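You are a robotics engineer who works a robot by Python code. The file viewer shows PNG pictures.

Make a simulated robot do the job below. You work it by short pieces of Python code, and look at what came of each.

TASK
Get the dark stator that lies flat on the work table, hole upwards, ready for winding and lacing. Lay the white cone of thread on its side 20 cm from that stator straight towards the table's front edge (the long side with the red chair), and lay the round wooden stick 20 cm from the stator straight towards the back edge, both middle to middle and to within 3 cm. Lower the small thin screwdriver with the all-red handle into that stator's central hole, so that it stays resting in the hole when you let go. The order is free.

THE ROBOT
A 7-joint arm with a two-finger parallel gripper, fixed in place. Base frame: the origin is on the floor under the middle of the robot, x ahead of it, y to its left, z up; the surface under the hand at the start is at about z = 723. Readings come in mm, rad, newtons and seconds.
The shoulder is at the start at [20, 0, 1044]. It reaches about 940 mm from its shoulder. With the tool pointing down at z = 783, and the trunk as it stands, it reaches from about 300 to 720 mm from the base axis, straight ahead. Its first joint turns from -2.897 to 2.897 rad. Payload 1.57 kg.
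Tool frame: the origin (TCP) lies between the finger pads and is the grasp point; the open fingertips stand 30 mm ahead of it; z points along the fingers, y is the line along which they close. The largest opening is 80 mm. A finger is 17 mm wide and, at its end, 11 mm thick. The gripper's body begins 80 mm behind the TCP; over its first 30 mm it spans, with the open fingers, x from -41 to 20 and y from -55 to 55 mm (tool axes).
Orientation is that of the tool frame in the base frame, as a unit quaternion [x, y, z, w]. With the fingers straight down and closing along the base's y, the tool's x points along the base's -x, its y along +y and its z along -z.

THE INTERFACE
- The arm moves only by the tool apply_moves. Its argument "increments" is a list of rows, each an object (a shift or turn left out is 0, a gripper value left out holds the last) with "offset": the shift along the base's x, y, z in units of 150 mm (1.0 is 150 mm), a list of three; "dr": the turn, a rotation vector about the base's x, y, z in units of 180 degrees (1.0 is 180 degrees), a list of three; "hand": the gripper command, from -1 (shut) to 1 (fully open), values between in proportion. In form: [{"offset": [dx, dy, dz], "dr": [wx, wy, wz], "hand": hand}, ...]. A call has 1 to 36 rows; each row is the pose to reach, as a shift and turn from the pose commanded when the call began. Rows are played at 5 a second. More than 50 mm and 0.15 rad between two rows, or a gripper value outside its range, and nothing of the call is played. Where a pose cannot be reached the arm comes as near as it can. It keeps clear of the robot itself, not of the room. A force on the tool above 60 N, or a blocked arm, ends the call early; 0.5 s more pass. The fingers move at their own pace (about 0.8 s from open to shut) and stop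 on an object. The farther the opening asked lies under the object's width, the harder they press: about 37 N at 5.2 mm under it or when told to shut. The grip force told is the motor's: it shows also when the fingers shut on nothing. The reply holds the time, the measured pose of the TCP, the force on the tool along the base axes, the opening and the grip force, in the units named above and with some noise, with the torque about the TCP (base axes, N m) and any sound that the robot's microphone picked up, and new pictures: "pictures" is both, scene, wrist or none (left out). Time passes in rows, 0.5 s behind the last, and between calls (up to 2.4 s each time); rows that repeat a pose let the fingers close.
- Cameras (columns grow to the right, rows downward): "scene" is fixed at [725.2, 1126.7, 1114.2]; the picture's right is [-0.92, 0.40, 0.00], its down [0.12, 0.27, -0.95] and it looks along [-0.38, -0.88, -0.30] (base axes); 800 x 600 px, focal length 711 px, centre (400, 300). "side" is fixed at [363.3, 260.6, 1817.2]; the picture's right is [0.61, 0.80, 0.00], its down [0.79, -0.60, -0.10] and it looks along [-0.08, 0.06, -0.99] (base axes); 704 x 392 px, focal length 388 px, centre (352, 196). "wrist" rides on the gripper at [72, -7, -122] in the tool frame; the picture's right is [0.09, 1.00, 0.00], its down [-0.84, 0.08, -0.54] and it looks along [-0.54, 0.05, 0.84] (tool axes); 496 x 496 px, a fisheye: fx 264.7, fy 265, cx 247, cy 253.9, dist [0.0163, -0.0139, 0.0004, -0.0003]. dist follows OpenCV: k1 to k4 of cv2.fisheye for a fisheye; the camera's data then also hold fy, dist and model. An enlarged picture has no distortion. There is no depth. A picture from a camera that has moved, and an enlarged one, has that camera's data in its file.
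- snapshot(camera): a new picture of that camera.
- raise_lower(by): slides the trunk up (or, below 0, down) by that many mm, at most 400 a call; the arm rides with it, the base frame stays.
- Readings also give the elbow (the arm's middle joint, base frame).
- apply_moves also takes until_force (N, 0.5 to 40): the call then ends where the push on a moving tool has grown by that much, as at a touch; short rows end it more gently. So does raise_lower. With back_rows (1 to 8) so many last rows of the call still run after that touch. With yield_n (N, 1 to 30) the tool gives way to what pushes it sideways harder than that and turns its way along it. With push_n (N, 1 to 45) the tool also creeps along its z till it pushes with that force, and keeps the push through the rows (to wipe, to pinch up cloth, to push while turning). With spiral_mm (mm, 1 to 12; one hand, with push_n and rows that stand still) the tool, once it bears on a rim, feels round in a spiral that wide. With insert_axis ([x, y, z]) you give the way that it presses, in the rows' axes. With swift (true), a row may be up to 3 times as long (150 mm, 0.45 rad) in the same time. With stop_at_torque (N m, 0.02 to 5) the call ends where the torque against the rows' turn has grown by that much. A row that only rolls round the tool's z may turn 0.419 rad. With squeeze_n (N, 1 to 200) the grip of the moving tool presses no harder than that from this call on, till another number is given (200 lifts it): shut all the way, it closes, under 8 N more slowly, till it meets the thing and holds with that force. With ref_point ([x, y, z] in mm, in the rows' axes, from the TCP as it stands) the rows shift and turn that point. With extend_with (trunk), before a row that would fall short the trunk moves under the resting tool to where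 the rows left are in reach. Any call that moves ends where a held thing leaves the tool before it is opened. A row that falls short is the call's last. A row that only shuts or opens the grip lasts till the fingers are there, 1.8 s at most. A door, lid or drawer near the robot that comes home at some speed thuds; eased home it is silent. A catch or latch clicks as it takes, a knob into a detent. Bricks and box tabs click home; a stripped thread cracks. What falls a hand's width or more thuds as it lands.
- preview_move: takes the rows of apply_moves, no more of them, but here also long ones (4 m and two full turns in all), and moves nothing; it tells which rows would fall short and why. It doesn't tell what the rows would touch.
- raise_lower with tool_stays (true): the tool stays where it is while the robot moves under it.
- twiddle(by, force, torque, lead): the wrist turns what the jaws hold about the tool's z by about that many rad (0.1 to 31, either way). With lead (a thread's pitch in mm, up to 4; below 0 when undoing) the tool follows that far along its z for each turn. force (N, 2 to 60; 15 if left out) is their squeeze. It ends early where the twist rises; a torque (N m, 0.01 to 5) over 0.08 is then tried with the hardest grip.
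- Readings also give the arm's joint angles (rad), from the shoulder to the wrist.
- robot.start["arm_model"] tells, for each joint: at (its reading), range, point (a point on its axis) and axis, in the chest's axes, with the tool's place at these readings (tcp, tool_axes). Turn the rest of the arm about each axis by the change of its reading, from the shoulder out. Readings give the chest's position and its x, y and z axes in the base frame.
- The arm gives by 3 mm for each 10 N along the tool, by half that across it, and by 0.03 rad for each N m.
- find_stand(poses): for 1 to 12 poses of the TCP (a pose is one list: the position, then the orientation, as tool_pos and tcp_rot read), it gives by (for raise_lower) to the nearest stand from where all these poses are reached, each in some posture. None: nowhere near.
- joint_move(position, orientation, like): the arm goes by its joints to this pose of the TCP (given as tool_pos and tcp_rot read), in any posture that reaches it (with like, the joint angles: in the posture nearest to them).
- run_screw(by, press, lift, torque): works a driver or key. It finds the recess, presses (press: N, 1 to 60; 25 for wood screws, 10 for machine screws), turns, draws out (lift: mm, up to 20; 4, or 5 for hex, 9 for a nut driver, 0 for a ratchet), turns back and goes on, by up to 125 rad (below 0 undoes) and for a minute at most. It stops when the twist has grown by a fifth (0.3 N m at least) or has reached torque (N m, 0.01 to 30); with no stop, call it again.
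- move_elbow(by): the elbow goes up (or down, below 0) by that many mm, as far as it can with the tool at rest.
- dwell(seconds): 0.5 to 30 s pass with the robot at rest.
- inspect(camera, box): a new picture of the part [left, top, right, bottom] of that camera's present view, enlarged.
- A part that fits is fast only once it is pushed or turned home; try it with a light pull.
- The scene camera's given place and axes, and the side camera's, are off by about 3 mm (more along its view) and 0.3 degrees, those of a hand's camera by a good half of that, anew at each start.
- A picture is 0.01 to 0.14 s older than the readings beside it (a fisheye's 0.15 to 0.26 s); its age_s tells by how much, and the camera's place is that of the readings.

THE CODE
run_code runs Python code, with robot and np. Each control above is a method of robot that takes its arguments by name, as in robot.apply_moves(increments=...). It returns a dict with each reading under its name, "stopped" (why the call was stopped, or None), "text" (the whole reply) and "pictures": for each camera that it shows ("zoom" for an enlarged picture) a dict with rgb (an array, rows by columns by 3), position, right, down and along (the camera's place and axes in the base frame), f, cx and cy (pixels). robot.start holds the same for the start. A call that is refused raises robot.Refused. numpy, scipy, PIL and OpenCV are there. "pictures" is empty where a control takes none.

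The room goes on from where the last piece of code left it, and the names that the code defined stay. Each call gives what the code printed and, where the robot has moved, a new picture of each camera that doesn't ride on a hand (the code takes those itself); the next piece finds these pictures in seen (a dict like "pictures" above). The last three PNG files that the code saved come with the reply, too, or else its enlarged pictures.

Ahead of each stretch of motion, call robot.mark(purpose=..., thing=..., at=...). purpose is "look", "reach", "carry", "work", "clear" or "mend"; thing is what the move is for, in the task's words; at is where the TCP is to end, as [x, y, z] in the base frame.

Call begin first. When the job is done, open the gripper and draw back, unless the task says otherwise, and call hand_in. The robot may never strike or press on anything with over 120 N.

Request:
begin()

```text
The code runs in /workdir/runs/start0.
clock: 0.0
tool_pos: [32.6, 486.5, 1057.5]
tcp_rot: [-0.001, 1.0, 0.001, -0.001]
wrist_force: [-0.2, -0.1, -0.4]
ft_torque: [-0.01, 0.0, -0.02]
gripper_width: 80.1
grip_force: 0.0
joint angles: [-1.215, 0.339, 0.419, 1.623, -0.145, 1.21, 1.663]
elbow: [57.3, 145.5, 1374.4]
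trunk travel left (down, up): [-59.0, 56.0]
chest position: [0.2, 1.0, 1043.8]
chest axes: [[1.0, 0.0004, 0.0], [-0.0004, 1.0, 0.0], [0.0, 0.0, 1.0]]
at 0 s; pictures: scene, side
```

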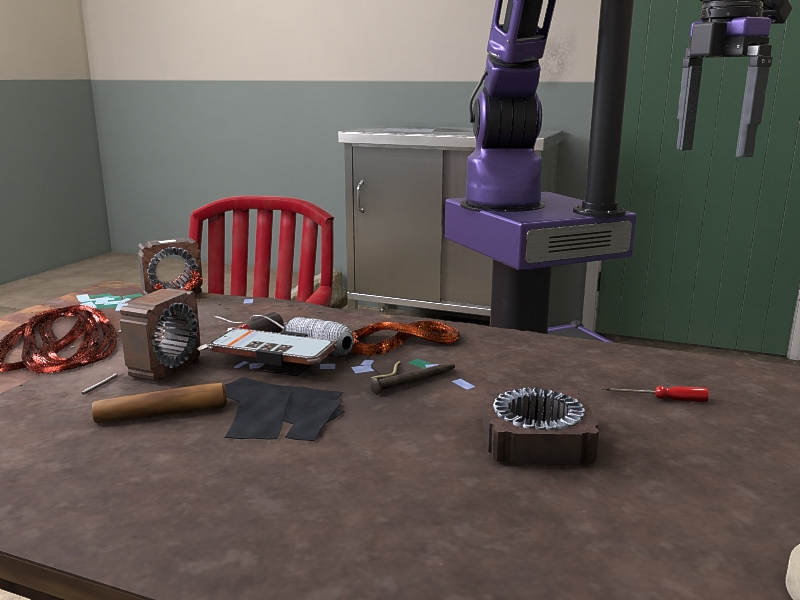

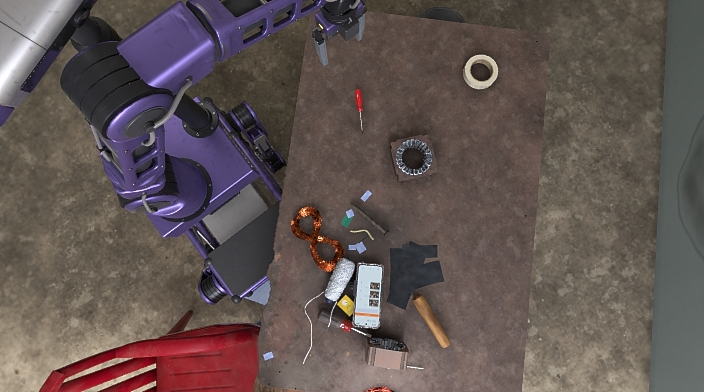

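```python
from PIL import Image
import json
print({k:v for k,v in robot.start.items() if k not in('pictures','text')})
for k,p in robot.start['pictures'].items(): print(k,{a:b for a,b in p.items() if a!='rgb'})
def save(p,n): Image.fromarray(p['rgb']).save(n)
Z={}
def zoom(cam,box,n):
    r=robot.inspect(camera=cam,box=box); p=r['pictures']['zoom']; Z[n]=p; save(p,n+'.png'); print(n,p['rgb'].shape,{a:b for a,b in p.items() if a!='rgb'}); return p
zoom('side',[280,220,470,392],'a')
zoom('side',[330,75,450,195],'b')
zoom('scene',[170,280,400,420],'c')
```

```text
{'stopped': None, 'clock': 0.0, 'tool_pos': [32.6, 486.5, 1057.5], 'tcp_rot': [-0.001, 1.0, 0.001, -0.001], 'wrist_force': [-0.2, -0.1, -0.4], 'ft_torque': [-0.01, 0.0, -0.02], 'gripper_width': 80.1, 'grip_force': 0.0, 'joint angles': [-1.215, 0.339, 0.419, 1.623, -0.145, 1.21, 1.663], 'elbow': [57.3, 145.5, 1374.4], 'trunk travel left (down, up)': [-59.0, 56.0], 'chest position': [0.2, 1.0, 1043.8], 'chest axes': [[1.0, 0.0004, 0.0], [-0.0004, 1.0, 0.0], [0.0, 0.0, 1.0]], 'arm_model': {'at': [-1.21475, 0.33912, 0.41853, 1.62351, -0.14539, 1.20969, 1.66312], 'range': [[-2.86234, 2.86234], [-1.46608, 2.05949], [-2.56563, 2.56563], [0.03491, 2.56563], [-2.86234, 2.86234], [-2.00713, 2.00713], [-3.00197, 3.00197]], 'point': [[20.0, 0.0, -150.0], [20.0, 0.0, 0.0], [32.5, 33.7, 101.9], [58.8, 146.4, 328.6], [53.1, 263.7, 322.4], [32.5, 485.5, 238.3], [32.5, 485.5, 168.3]], 'axis': [[0.0, 0.0, -1.0], [-0.9373, 0.3485, 0.0], [0.1159, 0.3117, 0.9431], [-0.99, -0.0409, 0.1352], [-0.0867, 0.9316, -0.3531], [-0.9957, -0.0928, -0.0003], [0.0003, 0.0004, -1.0]], 'slides': [False, False, False, False, False, False, False], 'tcp': [32.6, 485.5, 13.3], 'tool_axes': [[-1.0, -0.0006, -0.0003], [-0.0006, 1.0, 0.0004], [0.0003, 0.0004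, -1.0]]}}
scene {'position': array([ 725.2, 1126.7, 1114.2]), 'right': array([-0.9168,  0.3992,  0.    ]), 'down': array([ 0.1184,  0.2719, -0.955 ]), 'along': array([-0.3813, -0.8756, -0.2965]), 'f': 710.7, 'cx': 400.0, 'cy': 300.0, 'age_s': 0.039}
wrist {'position': array([ -40. ,  478.6, 1179. ]), 'right': array([-9.180e-02,  9.958e-01,  6.000e-04]), 'down': array([0.8371, 0.0769, 0.5417]), 'along': array([ 0.5394,  0.0503, -0.8406]), 'f': 264.7, 'cx': 247.0, 'cy': 253.9, 'fy': 265.0, 'dist': array([ 0.0163, -0.0139,  0.0004, -0.0003]), 'model': 'fisheye', 'age_s': 0.254}
side {'position': array([ 363.3,  260.6, 1817.2]), 'right': array([0.6061, 0.7954, 0.    ]), 'down': array([ 0.7914, -0.6031, -0.1002]), 'along': array([-0.0797,  0.0607, -0.995 ]), 'f': 388.2, 'cx': 352.0, 'cy': 196.0, 'age_s': 0.031}
a (392, 704, 3) {'position': array([ 363.3,  260.6, 1817.2]), 'right': array([0.6061, 0.7954, 0.    ]), 'down': array([ 0.7914, -0.6031, -0.1002]), 'along': array([-0.0797,  0.0607, -0.995 ]), 'f': 884.6, 'cx': 299.6, 'cy': -54.7, 'age_s': 0.031}
b (392, 704, 3) {'position': array([ 363.3,  260.6, 1817.2]), 'right': array([0.6061, 0.7954, 0.    ]), 'down': array([ 0.7914, -0.6031, -0.1002]), 'along': array([-0.0797,  0.0607, -0.995 ]), 'f': 1268.0, 'cx': 227.9, 'cy': 395.3, 'age_s': 0.031}
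c (600, 800, 3) {'position': array([ 725.2, 1126.7, 1114.2]), 'right': array([-0.9168,  0.3992,  0.    ]), 'down': array([ 0.1184,  0.2719, -0.955 ]), 'along': array([-0.3813, -0.8756, -0.2965]), 'f': 2471.9, 'cx': 800.0, 'cy': 126.1, 'age_s': 0.039}
at 0 s; pictures: a.png, b.png, c.png
```

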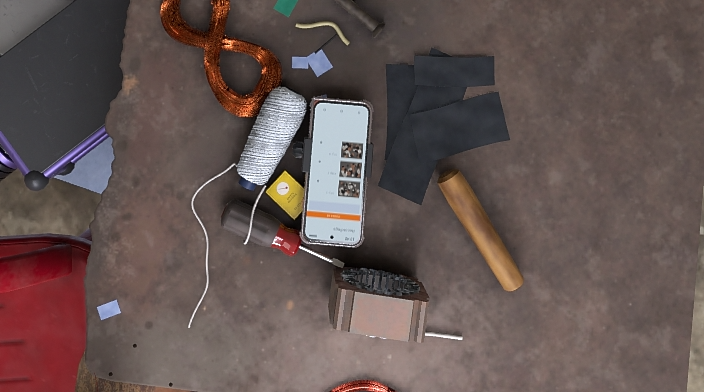

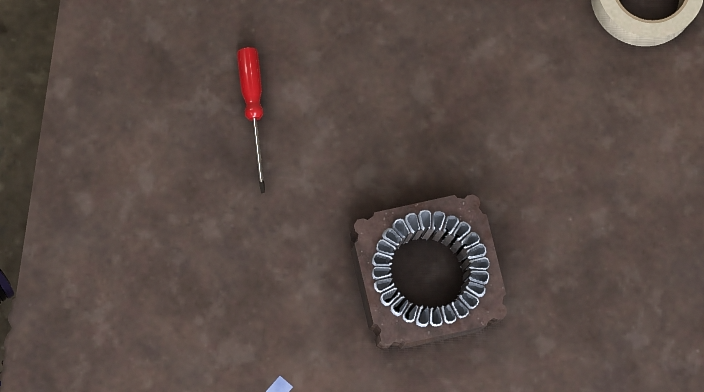

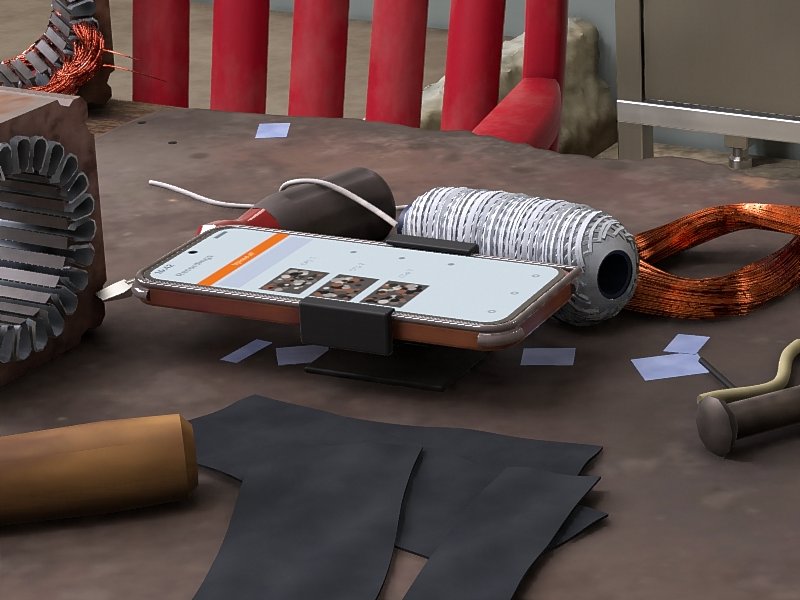

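```python
zoom('side',[305,245,385,330],'a2')
zoom('scene',[260,295,380,375],'c2')
save(robot.start['pictures']['wrist'],'w0.png')
```

```text
a2 (392, 704, 3) {'position': array([ 363.3,  260.6, 1817.2]), 'right': array([0.6061, 0.7954, 0.    ]), 'down': array([ 0.7914, -0.6031, -0.1002]), 'along': array([-0.0797,  0.0607, -0.995 ]), 'f': 1790.1, 'cx': 384.3, 'cy': -226.0, 'age_s': 0.031}
c2 (600, 800, 3) {'position': array([ 725.2, 1126.7, 1114.2]), 'right': array([-0.9168,  0.3992,  0.    ]), 'down': array([ 0.1184,  0.2719, -0.955 ]), 'along': array([-0.3813, -0.8756, -0.2965]), 'f': 4737.8, 'cx': 933.3, 'cy': 66.7, 'age_s': 0.039}
at 0 s; pictures: a2.png, c2.png, w0.png
```

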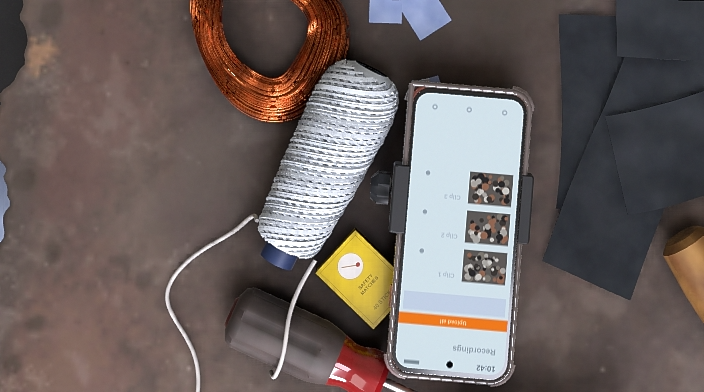

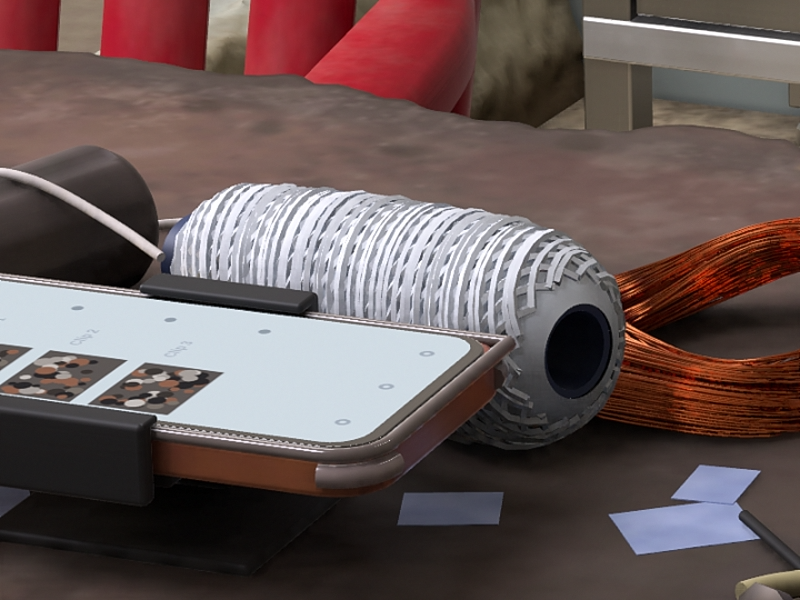

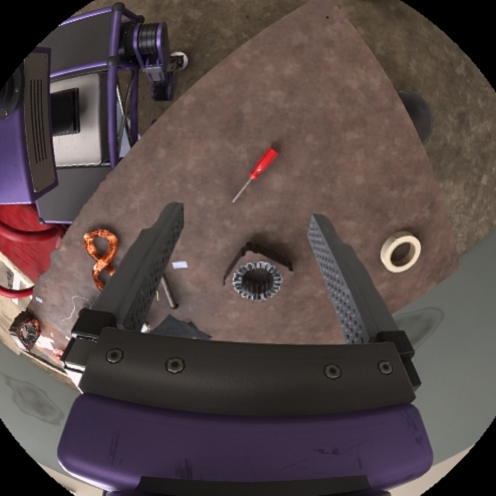

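```python
zoom('scene',[470,370,620,480],'st')
zoom('scene',[595,355,725,435],'sd')
zoom('scene',[75,350,245,450],'sk')
```

```text
st (600, 800, 3) {'position': array([ 725.2, 1126.7, 1114.2]), 'right': array([-0.9168,  0.3992,  0.    ]), 'down': array([ 0.1184,  0.2719, -0.955 ]), 'along': array([-0.3813, -0.8756, -0.2965]), 'f': 3790.3, 'cx': -373.3, 'cy': -366.7, 'age_s': 0.039}
sd (600, 800, 3) {'position': array([ 725.2, 1126.7, 1114.2]), 'right': array([-0.9168,  0.3992,  0.    ]), 'down': array([ 0.1184,  0.2719, -0.955 ]), 'along': array([-0.3813, -0.8756, -0.2965]), 'f': 4373.4, 'cx': -1200.0, 'cy': -284.6, 'age_s': 0.039}
sk (600, 800, 3) {'position': array([ 725.2, 1126.7, 1114.2]), 'right': array([-0.9168,  0.3992,  0.    ]), 'down': array([ 0.1184,  0.2719, -0.955 ]), 'along': array([-0.3813, -0.8756, -0.2965]), 'f': 3344.4, 'cx': 1529.4, 'cy': -170.6, 'age_s': 0.039}
at 0 s; pictures: st.png, sd.png, sk.png
```

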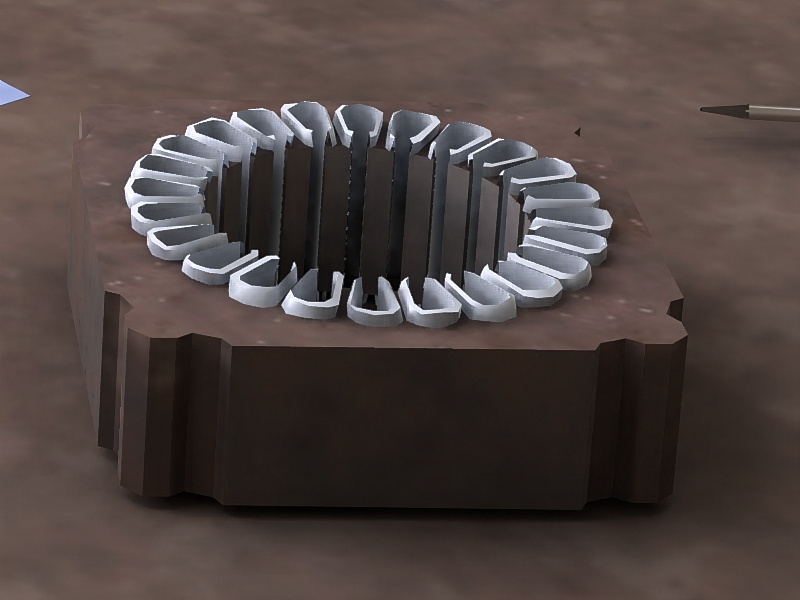

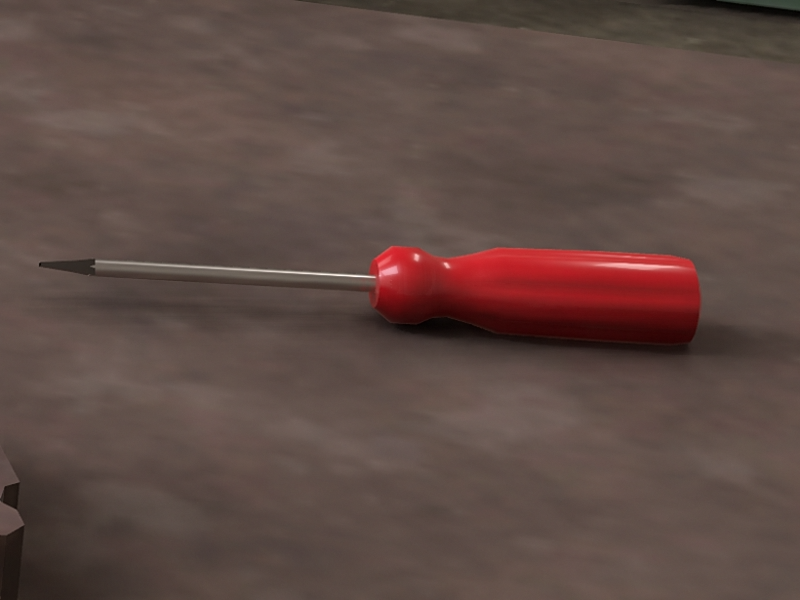

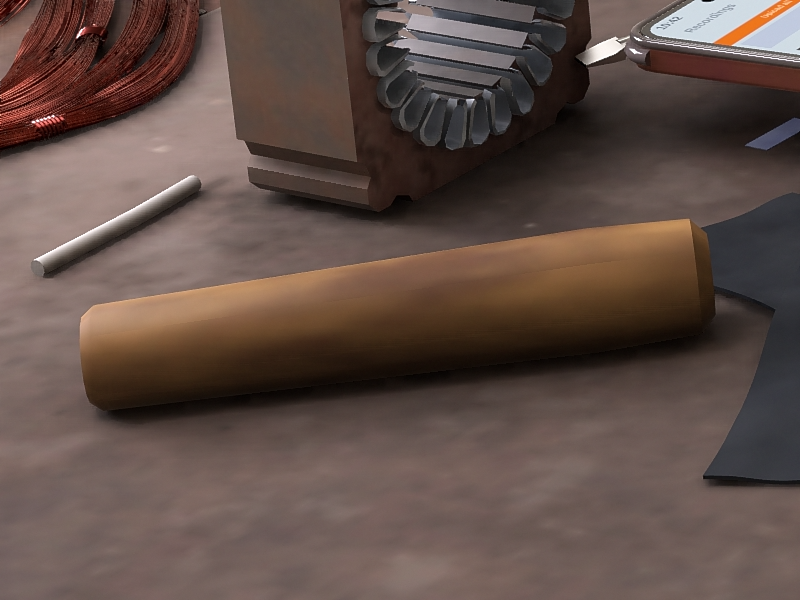

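```python
import cv2
np.set_printoptions(precision=1,suppress=True)
def ray(p,u,v):
    if p.get('model')=='fisheye':
        K=np.array([[p['f'],0,p['cx']],[0,p['fy'],p['cy']],[0,0,1]])
        x,y=cv2.fisheye.undistortPoints(np.array([[[u,v]]],float),K,np.array(p['dist'],float))[0,0]
    else:
        x=(u-p['cx'])/p['f']; y=(v-p['cy'])/p['f']
    d=x*np.array(p['right'])+y*np.array(p['down'])+np.array(p['along'])
    return np.array(p['position'],float),d/np.linalg.norm(d)
def onz(p,u,v,z):
    o,d=ray(p,u,v); return o+d*(z-o[2])/d[2]
def tri(*obs):
    A=np.zeros((3,3));b=np.zeros(3);R=[]
    for p,u,v in obs:
        o,d=ray(p,u,v);M=np.eye(3)-np.outer(d,d);A+=M;b+=M@o;R.append((o,M))
    x=np.linalg.solve(A,b); return x,[round(float(np.linalg.norm(M@(x-o))),1) for o,M in R]
def proj(p,X):
    d=np.array(X,float)-p['position']; c=np.array([d@p['right'],d@p['down'],d@p['along']])
    if p.get('model')=='fisheye':
        r=np.hypot(c[0],c[1]);th=np.arctan2(r,c[2]);k=p['dist']
        td=th*(1+k[0]*th**2+k[1]*th**4+k[2]*th**6+k[3]*th**8)
        return np.array([p['cx']+p['f']*td*c[0]/r,p['cy']+p['fy']*td*c[1]/r])
    return np.array([p['cx']+p['f']*c[0]/c[2],p['cy']+p['f']*c[1]/c[2]])
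S=robot.start['pictures']
print('sd tip',tri((Z['b'],263,193),(Z['sd'],39,265)),tri((Z['b'],263,193),(Z['sd'],39,265),(S['wrist'],233.5,202)))
print('sd neck',tri((Z['b'],255,119),(Z['sd'],373,284)))
print('sd butt',tri((Z['b'],247,47),(Z['sd'],698,300)))
print('stator ring',tri((Z['b'],431,268),(Z['st'],368,205)))
print('stick ends',tri((Z['a'],514,287),(Z['sk'],88,358)),tri((Z['a'],447,174),(Z['sk'],708,274)))
print('cone big end',tri((Z['a2'],366,68),(Z['c2'],580,352)))
print('paper',tri((Z['a'],108,309),(Z['c'],272,130)), tri((Z['a'],300,63),(Z['c2'],715,484)))
for u,v in [(306,30),(296,100),(285,172),(274,240),(262,320),(550,40),(541,150),(533,260),(522,385)]:
    print((u,v),onz(S['side'],u,v,723))
zoom('side',[220,0,400,200],'e1');zoom('side',[220,190,400,392],'e2');zoom('side',[380,120,450,190],'e3')
```

```text
sd tip (array([152.9, 459.4, 732.7]), [1.0, 1.0]) (array([148.1, 463. , 727.7]), [5.5, 6.9, 10.8])
sd neck (array([ 95.6, 494.5, 732.5]), [1.3, 1.3])
sd butt (array([ 40.1, 528.1, 733. ]), [0.7, 0.7])
stator ring (array([296.1, 526.8, 765. ]), [1.1, 1.1])
stick ends (array([752.6, 282. , 738. ]), [0.0, 0.0]) (array([601.4, 300. , 740.8]), [0.0, 0.0])
cone big end (array([410.1, 211.4, 749.7]), [0.3, 0.3])
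paper (array([ 484.3, -117.6,  727.9]), [0.8, 0.8]) (array([390.8, 240. , 726.4]), [0.5, 0.5])
(306, 30) [-199.7  518.4  723. ]
(296, 100) [-45.9 367.9 723. ]
(285, 172) [105.2 217.1 723. ]
(274, 240) [241.8  78.5 723. ]
(262, 320) [398.  -76.4 723. ]
(550, 40) [ 261.8 1072.9  723. ]
(541, 150) [498.6 838.7 723. ]
(533, 260) [723.9 619.9 723. ]
(522, 385) [961.9 381.6 723. ]
e1 (392, 704, 3) {'position': array([ 363.3,  260.6, 1817.2]), 'right': array([0.6, 0.8, 0. ]), 'down': array([ 0.8, -0.6, -0.1]), 'along': array([-0.1,  0.1, -1. ]), 'f': 760.8, 'cx': 434.3, 'cy': 384.2, 'age_s': 0.031}
e2 (392, 704, 3) {'position': array([ 363.3,  260.6, 1817.2]), 'right': array([0.6, 0.8, 0. ]), 'down': array([ 0.8, -0.6, -0.1]), 'along': array([-0.1,  0.1, -1. ]), 'f': 753.3, 'cx': 433.5, 'cy': 11.6, 'age_s': 0.031}
e3 (392, 704, 3) {'position': array([ 363.3,  260.6, 1817.2]), 'right': array([0.6, 0.8, 0. ]), 'down': array([ 0.8, -0.6, -0.1]), 'along': array([-0.1,  0.1, -1. ]), 'f': 2173.7, 'cx': -0.8, 'cy': 425.6, 'age_s': 0.031}
at 0 s; pictures: e1.png, e2.png, e3.png
```

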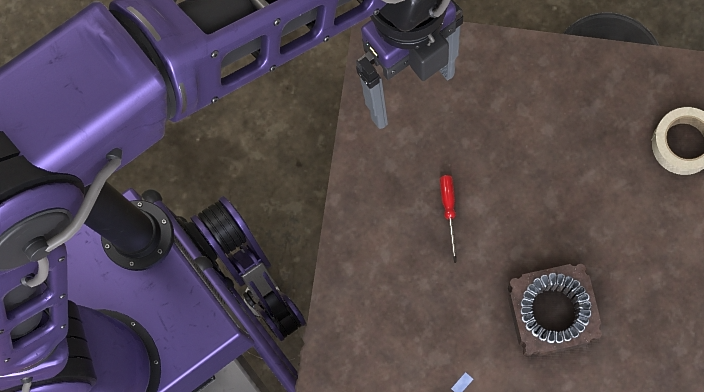

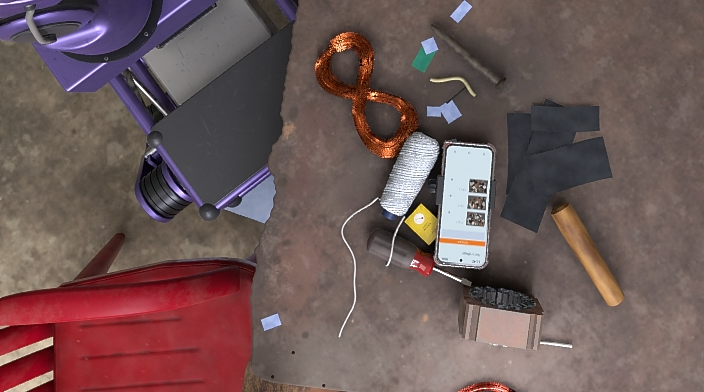

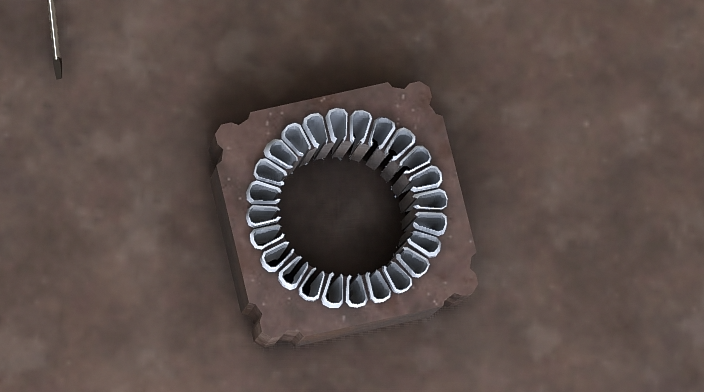

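```python
zoom('scene',[640,0,800,170],'f')
zoom('wrist',[215,135,295,215],'wsd')
zoom('wrist',[213,230,303,320],'wst')
```

```text
f (600, 800, 3) {'position': array([ 725.2, 1126.7, 1114.2]), 'right': array([-0.9,  0.4,  0. ]), 'down': array([ 0.1,  0.3, -1. ]), 'along': array([-0.4, -0.9, -0.3]), 'f': 2508.3, 'cx': -611.8, 'cy': 1058.8, 'age_s': 0.039}
wsd (496, 496, 3) {'position': array([ -40. ,  478.6, 1179. ]), 'right': array([-0.1,  1. ,  0. ]), 'down': array([0.8, 0.1, 0.5]), 'along': array([ 0.5,  0.1, -0.8]), 'f': 1468.5, 'cx': 199.1, 'cy': 712.7, 'age_s': 0.254}
wst (496, 496, 3) {'position': array([ -40. ,  478.6, 1179. ]), 'right': array([-0.1,  1. ,  0. ]), 'down': array([0.8, 0.1, 0.5]), 'along': array([ 0.5,  0.1, -0.8]), 'f': 1413.4, 'cx': 185.8, 'cy': 130.0, 'age_s': 0.254}
at 0 s; pictures: f.png, wsd.png, wst.png
```

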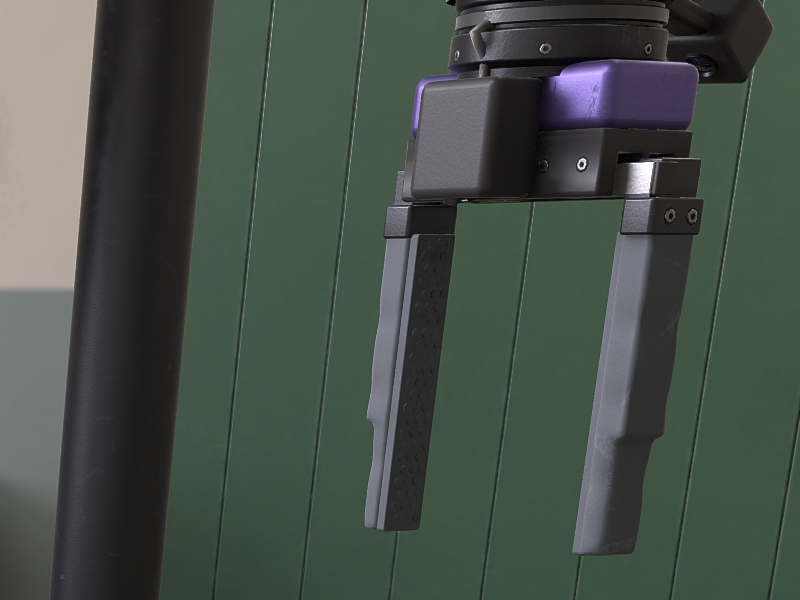

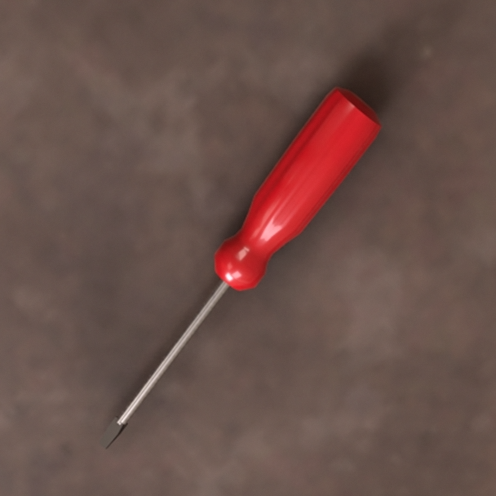

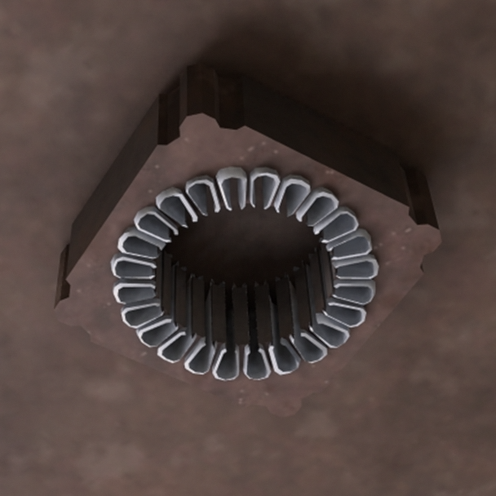

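```python
print('tip',tri((Z['b'],263,193),(Z['sd'],39,265),(Z['wsd'],106,447)), onz(Z['wsd'],106,447,731.5))
print('neck',onz(Z['wsd'],228,280,731.5),'butt',onz(Z['wsd'],359,106,731.5))
print('ring',tri((Z['e3'],347,208),(Z['st'],368,205),(Z['wst'],245,277)), onz(Z['wst'],245,277,764))
def circ(P):
    P=np.array(P)[:,:2];A=np.c_[2*P,np.ones(len(P))];s=np.linalg.lstsq(A,(P**2).sum(1),rcond=None)[0];r=np.sqrt(s[2]+s[0]**2+s[1]**2);return s[:2],r,np.linalg.norm(P-s[:2],axis=1)-r
print('inner side',circ([onz(Z['e3'],u,v,764) for u,v in [(280,205),(414,210),(349,141),(345,275),(300,160),(394,256),(395,163),(299,254)]]))
print('outer side',circ([onz(Z['e3'],u,v,764) for u,v in [(247,216),(447,201),(336,108),(357,308)]]))
for z in (760,763,766):
  print(z,'outer wrist',circ([onz(Z['wst'],u,v,z) for u,v in [(111,268),(379,268),(232,168),(257,380),(140,213),(350,211),(160,355),(325,356)]]))
  print(z,'outer scene',circ([onz(Z['st'],u,v,z) for u,v in [(125,190),(612,218),(358,104),(375,313),(232,282),(562,290),(190,128),(535,147)]]))
print('front face', onz(Z['st'],225,504,723),onz(Z['st'],585,509,723))
for z in (755,758,761): print(z,onz(Z['st'],232,346,z),onz(Z['st'],597,350,z))
# fingertips seen by scene vs model
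for sy in (-40,40):
    print(proj(Z['f'],[32.6+8.5,486.5+sy,1027.5]),proj(Z['f'],[32.6-8.5,486.5+sy,1027.5]), proj(S['wrist'],[32.6-8.5,486.5+sy,1027.5]))
zoom('wrist',[150,170,350,300],'wf')
zoom('side',[315,255,370,310],'a3')
zoom('scene',[200,305,300,375],'c3')
```

```text
tip (array([151.2, 461.7, 730.8]), [3.2, 2.8, 5.1]) [147.7 465.8 731.5]
neck [ 90.2 499.7 731.5] butt [ 37.2 532.  731.5]
ring (array([294.6, 528.5, 762.6]), [3.1, 2.8, 4.7]) [289.5 531.5 764. ]
inner side (array([297. , 526.1]), np.float64(33.13509450920481), array([-0.2, -0.1,  0.4,  0.3, -0.1, -0.1, -0.2, -0. ]))
outer side (array([296.8, 526.3]), np.float64(49.76799257891323), array([-0.4, -0.4,  0.4,  0.4]))
760 outer wrist (array([293.9, 532.1]), np.float64(50.503348771112336), array([ 0.2,  0.2,  1. ,  0.9, -0.5, -0.9, -0.7, -0.3]))
760 outer scene (array([288.2, 517.7]), np.float64(50.60564685326283), array([ 0.7, -0.1,  0.6, -0.1, -0.4,  0.4, -0.7, -0.3]))
763 outer wrist (array([291.5, 531.7]), np.float64(50.14174961523603), array([ 0.2,  0.2,  1. ,  0.9, -0.5, -0.9, -0.7, -0.3]))
763 outer scene (array([291.9, 522.9]), np.float64(50.17702759702524), array([ 0.7, -0.1,  0.6, -0.1, -0.4,  0.4, -0.7, -0.3]))
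766 outer wrist (array([289.1, 531.3]), np.float64(49.780150459357124), array([ 0.2,  0.2,  1. ,  0.9, -0.5, -0.9, -0.7, -0.3]))
766 outer scene (array([295.6, 528. ]), np.float64(49.748408340787485), array([ 0.7, -0.1,  0.6, -0.1, -0.4,  0.4, -0.7, -0.3]))
front face [346.9 557.9 723. ] [282.1 588.2 723. ]
755 [343.8 552.7 755. ] [278.3 583.1 755. ]
758 [347.  557.5 758. ] [282.  587.6 758. ]
761 [350.2 562.3 761. ] [285.7 592.2 761. ]
[399.5 538. ] [436.1 536.2] [186.1 204.3]
[585.3 560.3] [623.6 558.1] [312.4 215.1]
wf (496, 496, 3) {'position': array([ -40. ,  478.6, 1179. ]), 'right': array([-0.1,  1. ,  0. ]), 'down': array([0.8, 0.1, 0.5]), 'along': array([ 0.5,  0.1, -0.8]), 'f': 604.3, 'cx': 239.6, 'cy': 296.3, 'age_s': 0.254}
a3 (392, 704, 3) {'position': array([ 363.3,  260.6, 1817.2]), 'right': array([0.6, 0.8, 0. ]), 'down': array([ 0.8, -0.6, -0.1]), 'along': array([-0.1,  0.1, -1. ]), 'f': 2766.5, 'cx': 419.7, 'cy': -420.5, 'age_s': 0.031}
c3 (600, 800, 3) {'position': array([ 725.2, 1126.7, 1114.2]), 'right': array([-0.9,  0.4,  0. ]), 'down': array([ 0.1,  0.3, -1. ]), 'along': array([-0.4, -0.9, -0.3]), 'f': 5685.4, 'cx': 1600.0, 'cy': -20.0, 'age_s': 0.039}
at 0 s; pictures: wf.png, a3.png, c3.png
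```

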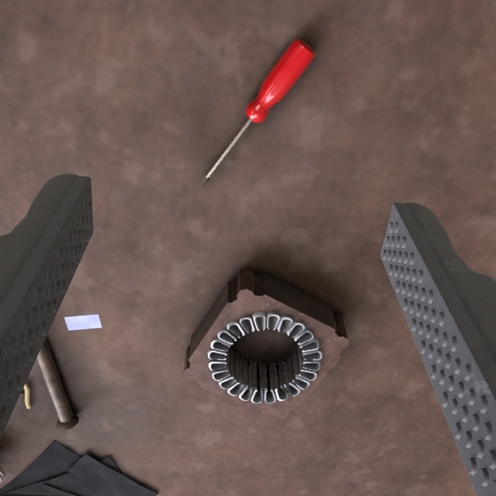

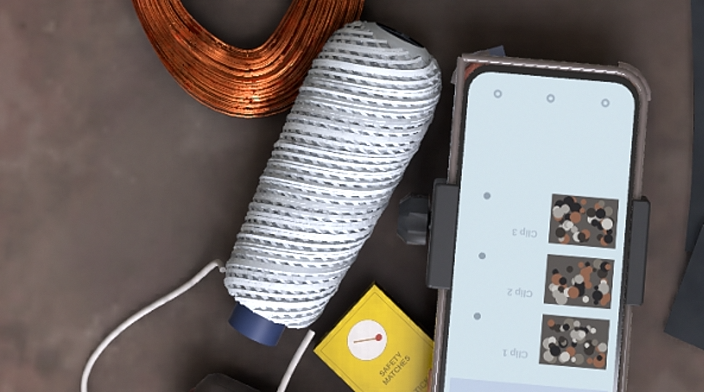

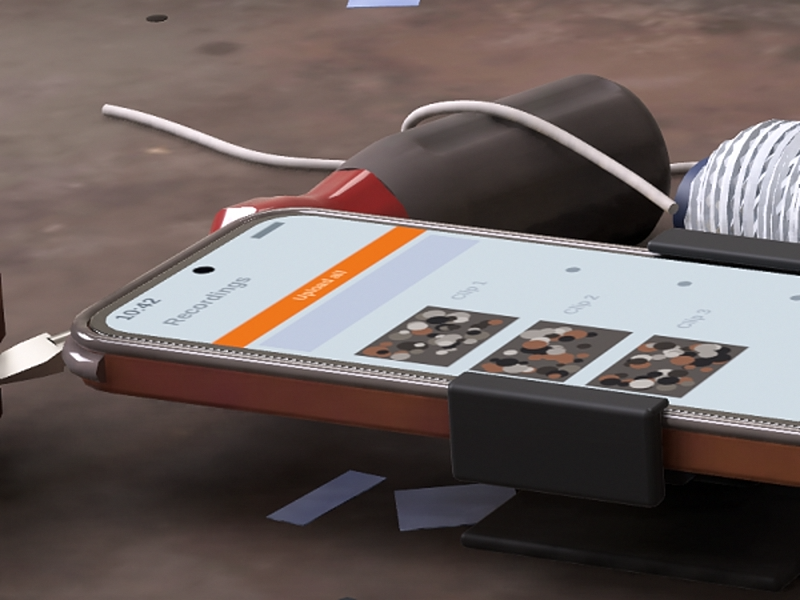

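```python
from scipy.spatial.transform import Rotation as Rot, Slerp
from scipy.ndimage import gaussian_filter1d
def Ryt(yaw,tilt,roll=0):
    a,t=np.radians([yaw,tilt]);z=np.array([np.sin(t)*np.cos(a),np.sin(t)*np.sin(a),-np.cos(t)]);y=np.array([-np.sin(a),np.cos(a),0])
    R=Rot.from_matrix(np.c_[np.cross(y,z),y,z])
    return Rot.from_rotvec(np.radians(roll)*np.array([np.cos(a),np.sin(a),0]))*R
cur=robot.start
def pose(): return np.array(cur['tool_pos'],float),Rot.from_quat(cur['tcp_rot'])
def plan(wps,w0=None,vmax=42,wmax=0.125,blend=18,acc=3.0):
    """wps: (pos,Rot,width or None); rounded corners, eased ends"""
    p0,R0=pose()
    P=[p0]+[np.array(w[0],float) for w in wps];V=[np.zeros(3)]+[(w[1]*R0.inv()).as_rotvec() for w in wps]
    usew=any(w[2] is not None for w in wps)
    W=[cur['gripper_width'] if w0 is None else w0]
    for w in wps: W.append(W[-1] if w[2] is None else w[2])
    X=np.c_[P,V,W]
    seg=[max(np.linalg.norm(P[i+1]-P[i]),np.linalg.norm(V[i+1]-V[i])*vmax/wmax,1) for i in range(len(wps))]
    s=np.r_[0,np.cumsum(seg)];n=int(s[-1]*2)+2;ss=np.linspace(0,s[-1],n)
    D=np.array([np.interp(ss,s,X[:,k]) for k in range(7)]).T
    if len(wps)>1 and blend>0:
        m=n-1;E=np.r_[2*D[0]-D[m:0:-1],D,2*D[-1]-D[-2:-m-2:-1]]
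        D=gaussian_filter1d(E,blend*2,axis=0)[m:m+n]
    N=max(2,int(np.ceil(s[-1]/vmax+acc)))
    t=(np.arange(N)+.5);v=np.minimum(1,np.minimum(t,N-t)/acc);u=np.cumsum(v)/v.sum()*s[-1]
    Q=np.array([np.interp(u,ss,D[:,k]) for k in range(7)]).T
    rows=[]
    for q in Q:
        r={'offset':((q[:3]-p0)/150).tolist(),'dr':(q[3:6]/np.pi).tolist()}
        if usew: r['hand']=float(np.clip(q[6]/40-1,-1,1))
        rows.append(r)
    return rows
def show(r):
    print({k:r.get(k) for k in('stopped','clock','tool_pos','tcp_rot','wrist_force','ft_torque','gripper_width','grip_force','joint angles','trunk travel left (down, up)')})
def run(rows,**k):
    global cur
    cur=robot.apply_moves(increments=rows,**k);print(cur['text']);return cur
def tcp_for(g,R,d): return np.array(g,float)-R.apply([0,0,d])
def P7(p,R): return list(map(float,p))+list(map(float,R.as_quat()))
butt=np.array([37.2,532,731.5]);tip=np.array([147.7,465.8,731.5]);ax=(tip-butt)/np.linalg.norm(tip-butt);yaw=np.degrees(np.arctan2(ax[1],ax[0]));print(yaw)
Rg=Ryt(yaw,-8);g=butt+38*ax;pg=tcp_for(g,Rg,24.5)
print(pg,robot.find_stand(poses=[P7(pg,Rg),P7(tcp_for([296,528,753],Ryt(yaw,32),24.5),Ryt(yaw,32))])['text'])
for t in (0,15,20,25,30,35):
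    Ra,Rb=Ryt(-7,t),Ryt(45,t)
    print(t,robot.find_stand(poses=[P7(tcp_for([675,293,738],Ra,21),Ra),P7(tcp_for([675,293,850],Ra,21),Ra)])['text'],'|',robot.find_stand(poses=[P7(tcp_for([433,672,738],Rb,21),Rb),P7(tcp_for([433,672,790],Rb,21),Rb)])['text'])
pre=pg+[0,0,65]
rows=plan([(pre+[0,0,50],Rg,42),(pre,Rg,40)])
print(len(rows),robot.preview_move(increments=rows)['text'])
```

```text
-30.925615291859387
[ 72.7 510.7 755.8] by: 0.0
0 by: None | by: None
15 by: 0.0 | by: None
20 by: 0.0 | by: None
25 by: 0.0 | by: None
30 by: 0.0 | by: 0.0
35 by: 0.0 | by: 0.0
9 every row is in reach
at 0 s; pictures: scene, side
```

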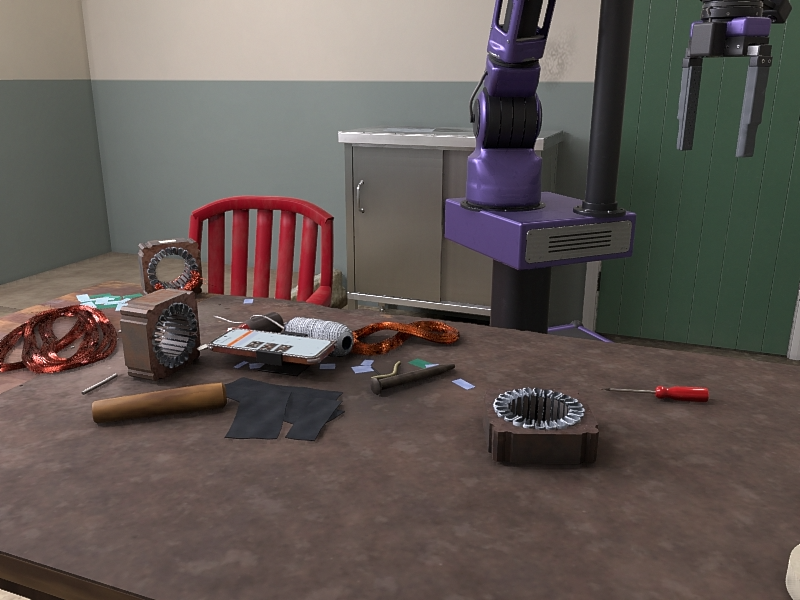

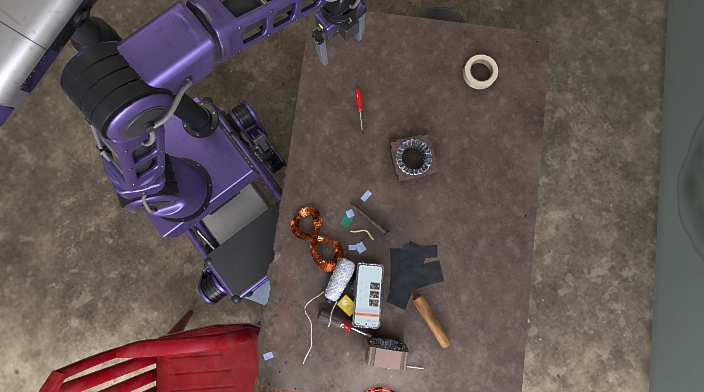

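```python
robot.mark(purpose='reach',thing='small thin screwdriver with the all-red handle',at=pg.tolist())
pre=pg+[0,0,45]
run(plan([(pre+[0,0,50],Rg,42),(pre,Rg,40)]))
w1=robot.snapshot(camera='wrist')['pictures']['wrist'];save(w1,'w1.png')
print(proj(w1,butt),proj(w1,tip))
c=(proj(w1,butt)+proj(w1,tip))/2
zoom('wrist',[int(c[0]-105),int(c[1]-105),int(c[0]+105),int(c[1]+105)],'w1z')
zoom('scene',[595,320,745,430],'s1z')
```

```text
clock: 2.4
tool_pos: [73.5, 509.5, 800.1]
tcp_rot: [0.266, 0.961, 0.015, -0.067]
wrist_force: [-0.8, 0.0, 0.0]
ft_torque: [-0.01, 0.01, 0.01]
gripper_width: 41.2
grip_force: 0.1
joint angles: [-1.22, 0.752, 0.248, 1.785, -0.07, 0.578, 1.998]
elbow: [105.8, 257.8, 1280.3]
joints allow a turn about the tool's z of: [1.571, -5.76]
trunk travel left (down, up): [-59.0, 56.0]
chest position: [0.2, 1.1, 1043.8]
chest axes: [[1.0, 0.0, 0.0], [0.0, 1.0, -0.0001], [0.0, 0.0001, 1.0]]
[254.8 155.8] [240.7 302.9]
w1z (496, 496, 3) {'position': array([ 22.5, 531.4, 929.5]), 'right': array([0.4, 0.9, 0. ]), 'down': array([ 0.8, -0.4,  0.4]), 'along': array([ 0.4, -0.2, -0.9]), 'f': 543.1, 'cx': 247.8, 'cy': 311.7, 'age_s': 0.231}
s1z (600, 800, 3) {'position': array([ 725.2, 1126.7, 1114.2]), 'right': array([-0.9,  0.4,  0. ]), 'down': array([ 0.1,  0.3, -1. ]), 'along': array([-0.4, -0.9, -0.3]), 'f': 3790.3, 'cx': -1040.0, 'cy': -100.0, 'age_s': 0.05}
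at 2 s; pictures: scene, side, w1.png, w1z.png, s1z.png
```

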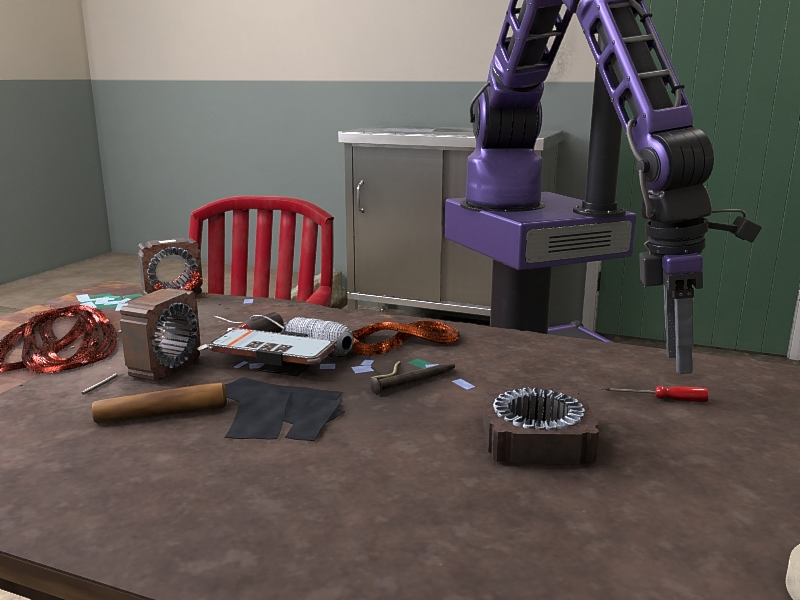

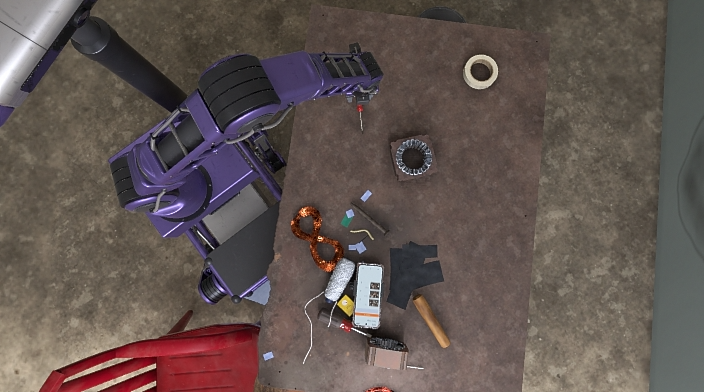

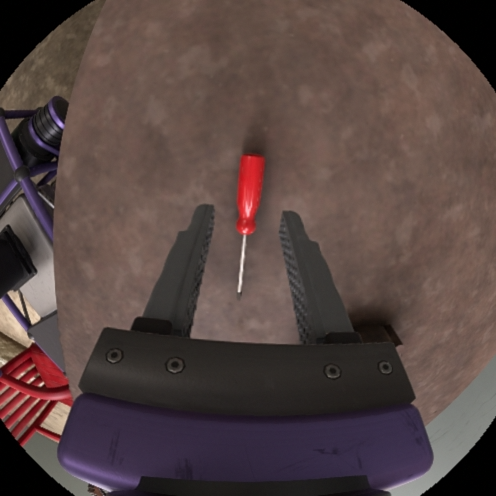

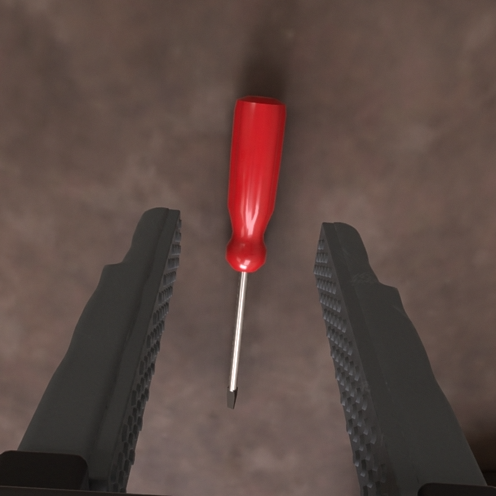

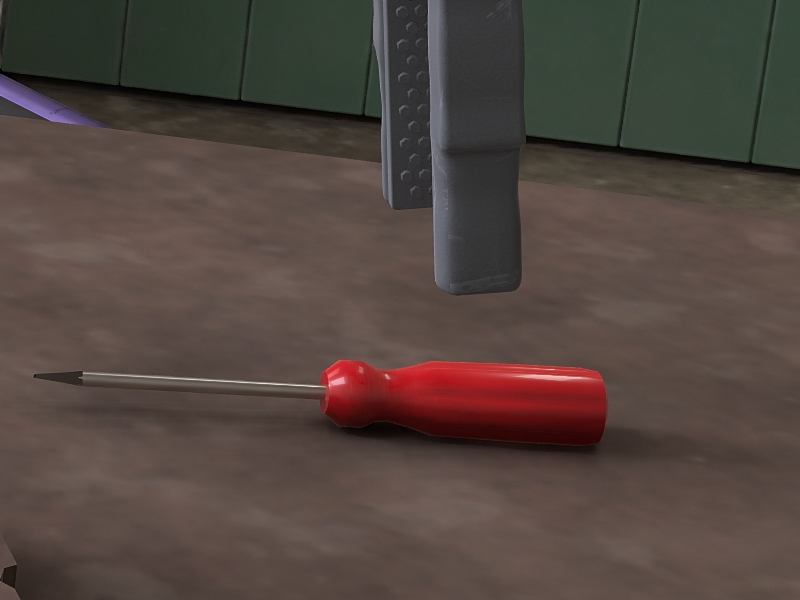

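```python
print(onz(Z['w1z'],232,408,731.5),onz(Z['w1z'],261,101,731.5),onz(Z['w1z'],245,270,731.5))
print(tri((Z['w1z'],232,408),(Z['wsd'],106,447)),tri((Z['w1z'],261,101),(Z['wsd'],359,106)))
print(np.linalg.norm(onz(Z['w1z'],230,170,731.5)-onz(Z['w1z'],280,175,731.5)))
p,R=pose()
for sy in(-20.6,20.6):
    print([proj(Z['w1z'],p+R.apply([sx,sy,30])) for sx in(8.5,-8.5)],[proj(Z['s1z'],p+R.apply([sx,sy,30])) for sx in(8.5,-8.5)])
print([proj(Z['s1z'],p+R.apply([sx,30.6,30])) for sx in(8.5,-8.5)])
print(proj(Z['s1z'],butt),proj(Z['s1z'],tip))
```

```text
[144.6 465.9 731.5] [ 36.6 531.  731.5] [ 89.3 499.2 731.5]
(array([148.3, 465.1, 727.5]), [1.2, 1.2]) (array([ 36. , 531. , 738.9]), [0.1, 0.1])
18.063601748212484
[array([186.6, 212.9]), array([185. , 263.9])] [array([487.5, 219. ]), array([413.5, 224.6])]
[array([324.6, 224.5]), array([315.7, 274.2])] [array([532.8, 287.3]), array([455.3, 292.9])]
[array([544.5, 304.8]), array([466. , 310.4])]
[623.  417.1] [ 63.5 387.7]
at 2 s; pictures: none, as the robot has not moved
```

```python
pg=tcp_for(butt+39*ax,Rg,24.3)
rows=plan([(pg,Rg,None)],vmax=22,acc=2)
rows+= [dict(rows[-1]),dict(rows[-1],hand=-1)]
run(rows,squeeze_n=20)
zoom('wrist',[140,105,350,315],'w2z')
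zoom('scene',[595,320,745,430],'s2z')
```

```text
clock: 5.1
tool_pos: [72.4, 510.4, 755.3]
tcp_rot: [0.265, 0.962, 0.019, -0.066]
wrist_force: [0.8, -0.5, -0.8]
mean force: [-0.15, 0.02, -0.21]
ft_torque: [0.03, -0.01, 0.05]
gripper_width: 17.7
grip_force: 17.7
joint angles: [-1.241, 0.843, 0.223, 1.773, -0.08, 0.487, 1.997]
elbow: [105.5, 277.5, 1256.9]
joints allow a turn about the tool's z of: [1.745, -5.76]
trunk travel left (down, up): [-59.0, 56.0]
chest position: [0.2, 1.0, 1043.8]
chest axes: [[1.0, 0.0, 0.0], [0.0, 1.0, 0.0], [0.0, 0.0, 1.0]]
w2z (496, 496, 3) {'position': array([ 21.4, 531.5, 886.1]), 'right': array([0.4, 0.9, 0. ]), 'down': array([ 0.8, -0.4,  0.4]), 'along': array([ 0.4, -0.2, -0.9]), 'f': 526.7, 'cx': 253.2, 'cy': 358.5, 'age_s': 0.254}
s2z (600, 800, 3) {'position': array([ 725.2, 1126.7, 1114.2]), 'right': array([-0.9,  0.4,  0. ]), 'down': array([ 0.1,  0.3, -1. ]), 'along': array([-0.4, -0.9, -0.3]), 'f': 3790.3, 'cx': -1040.0, 'cy': -100.0, 'age_s': 0.039}
at 5 s; pictures: scene, side, w2z.png, s2z.png
```

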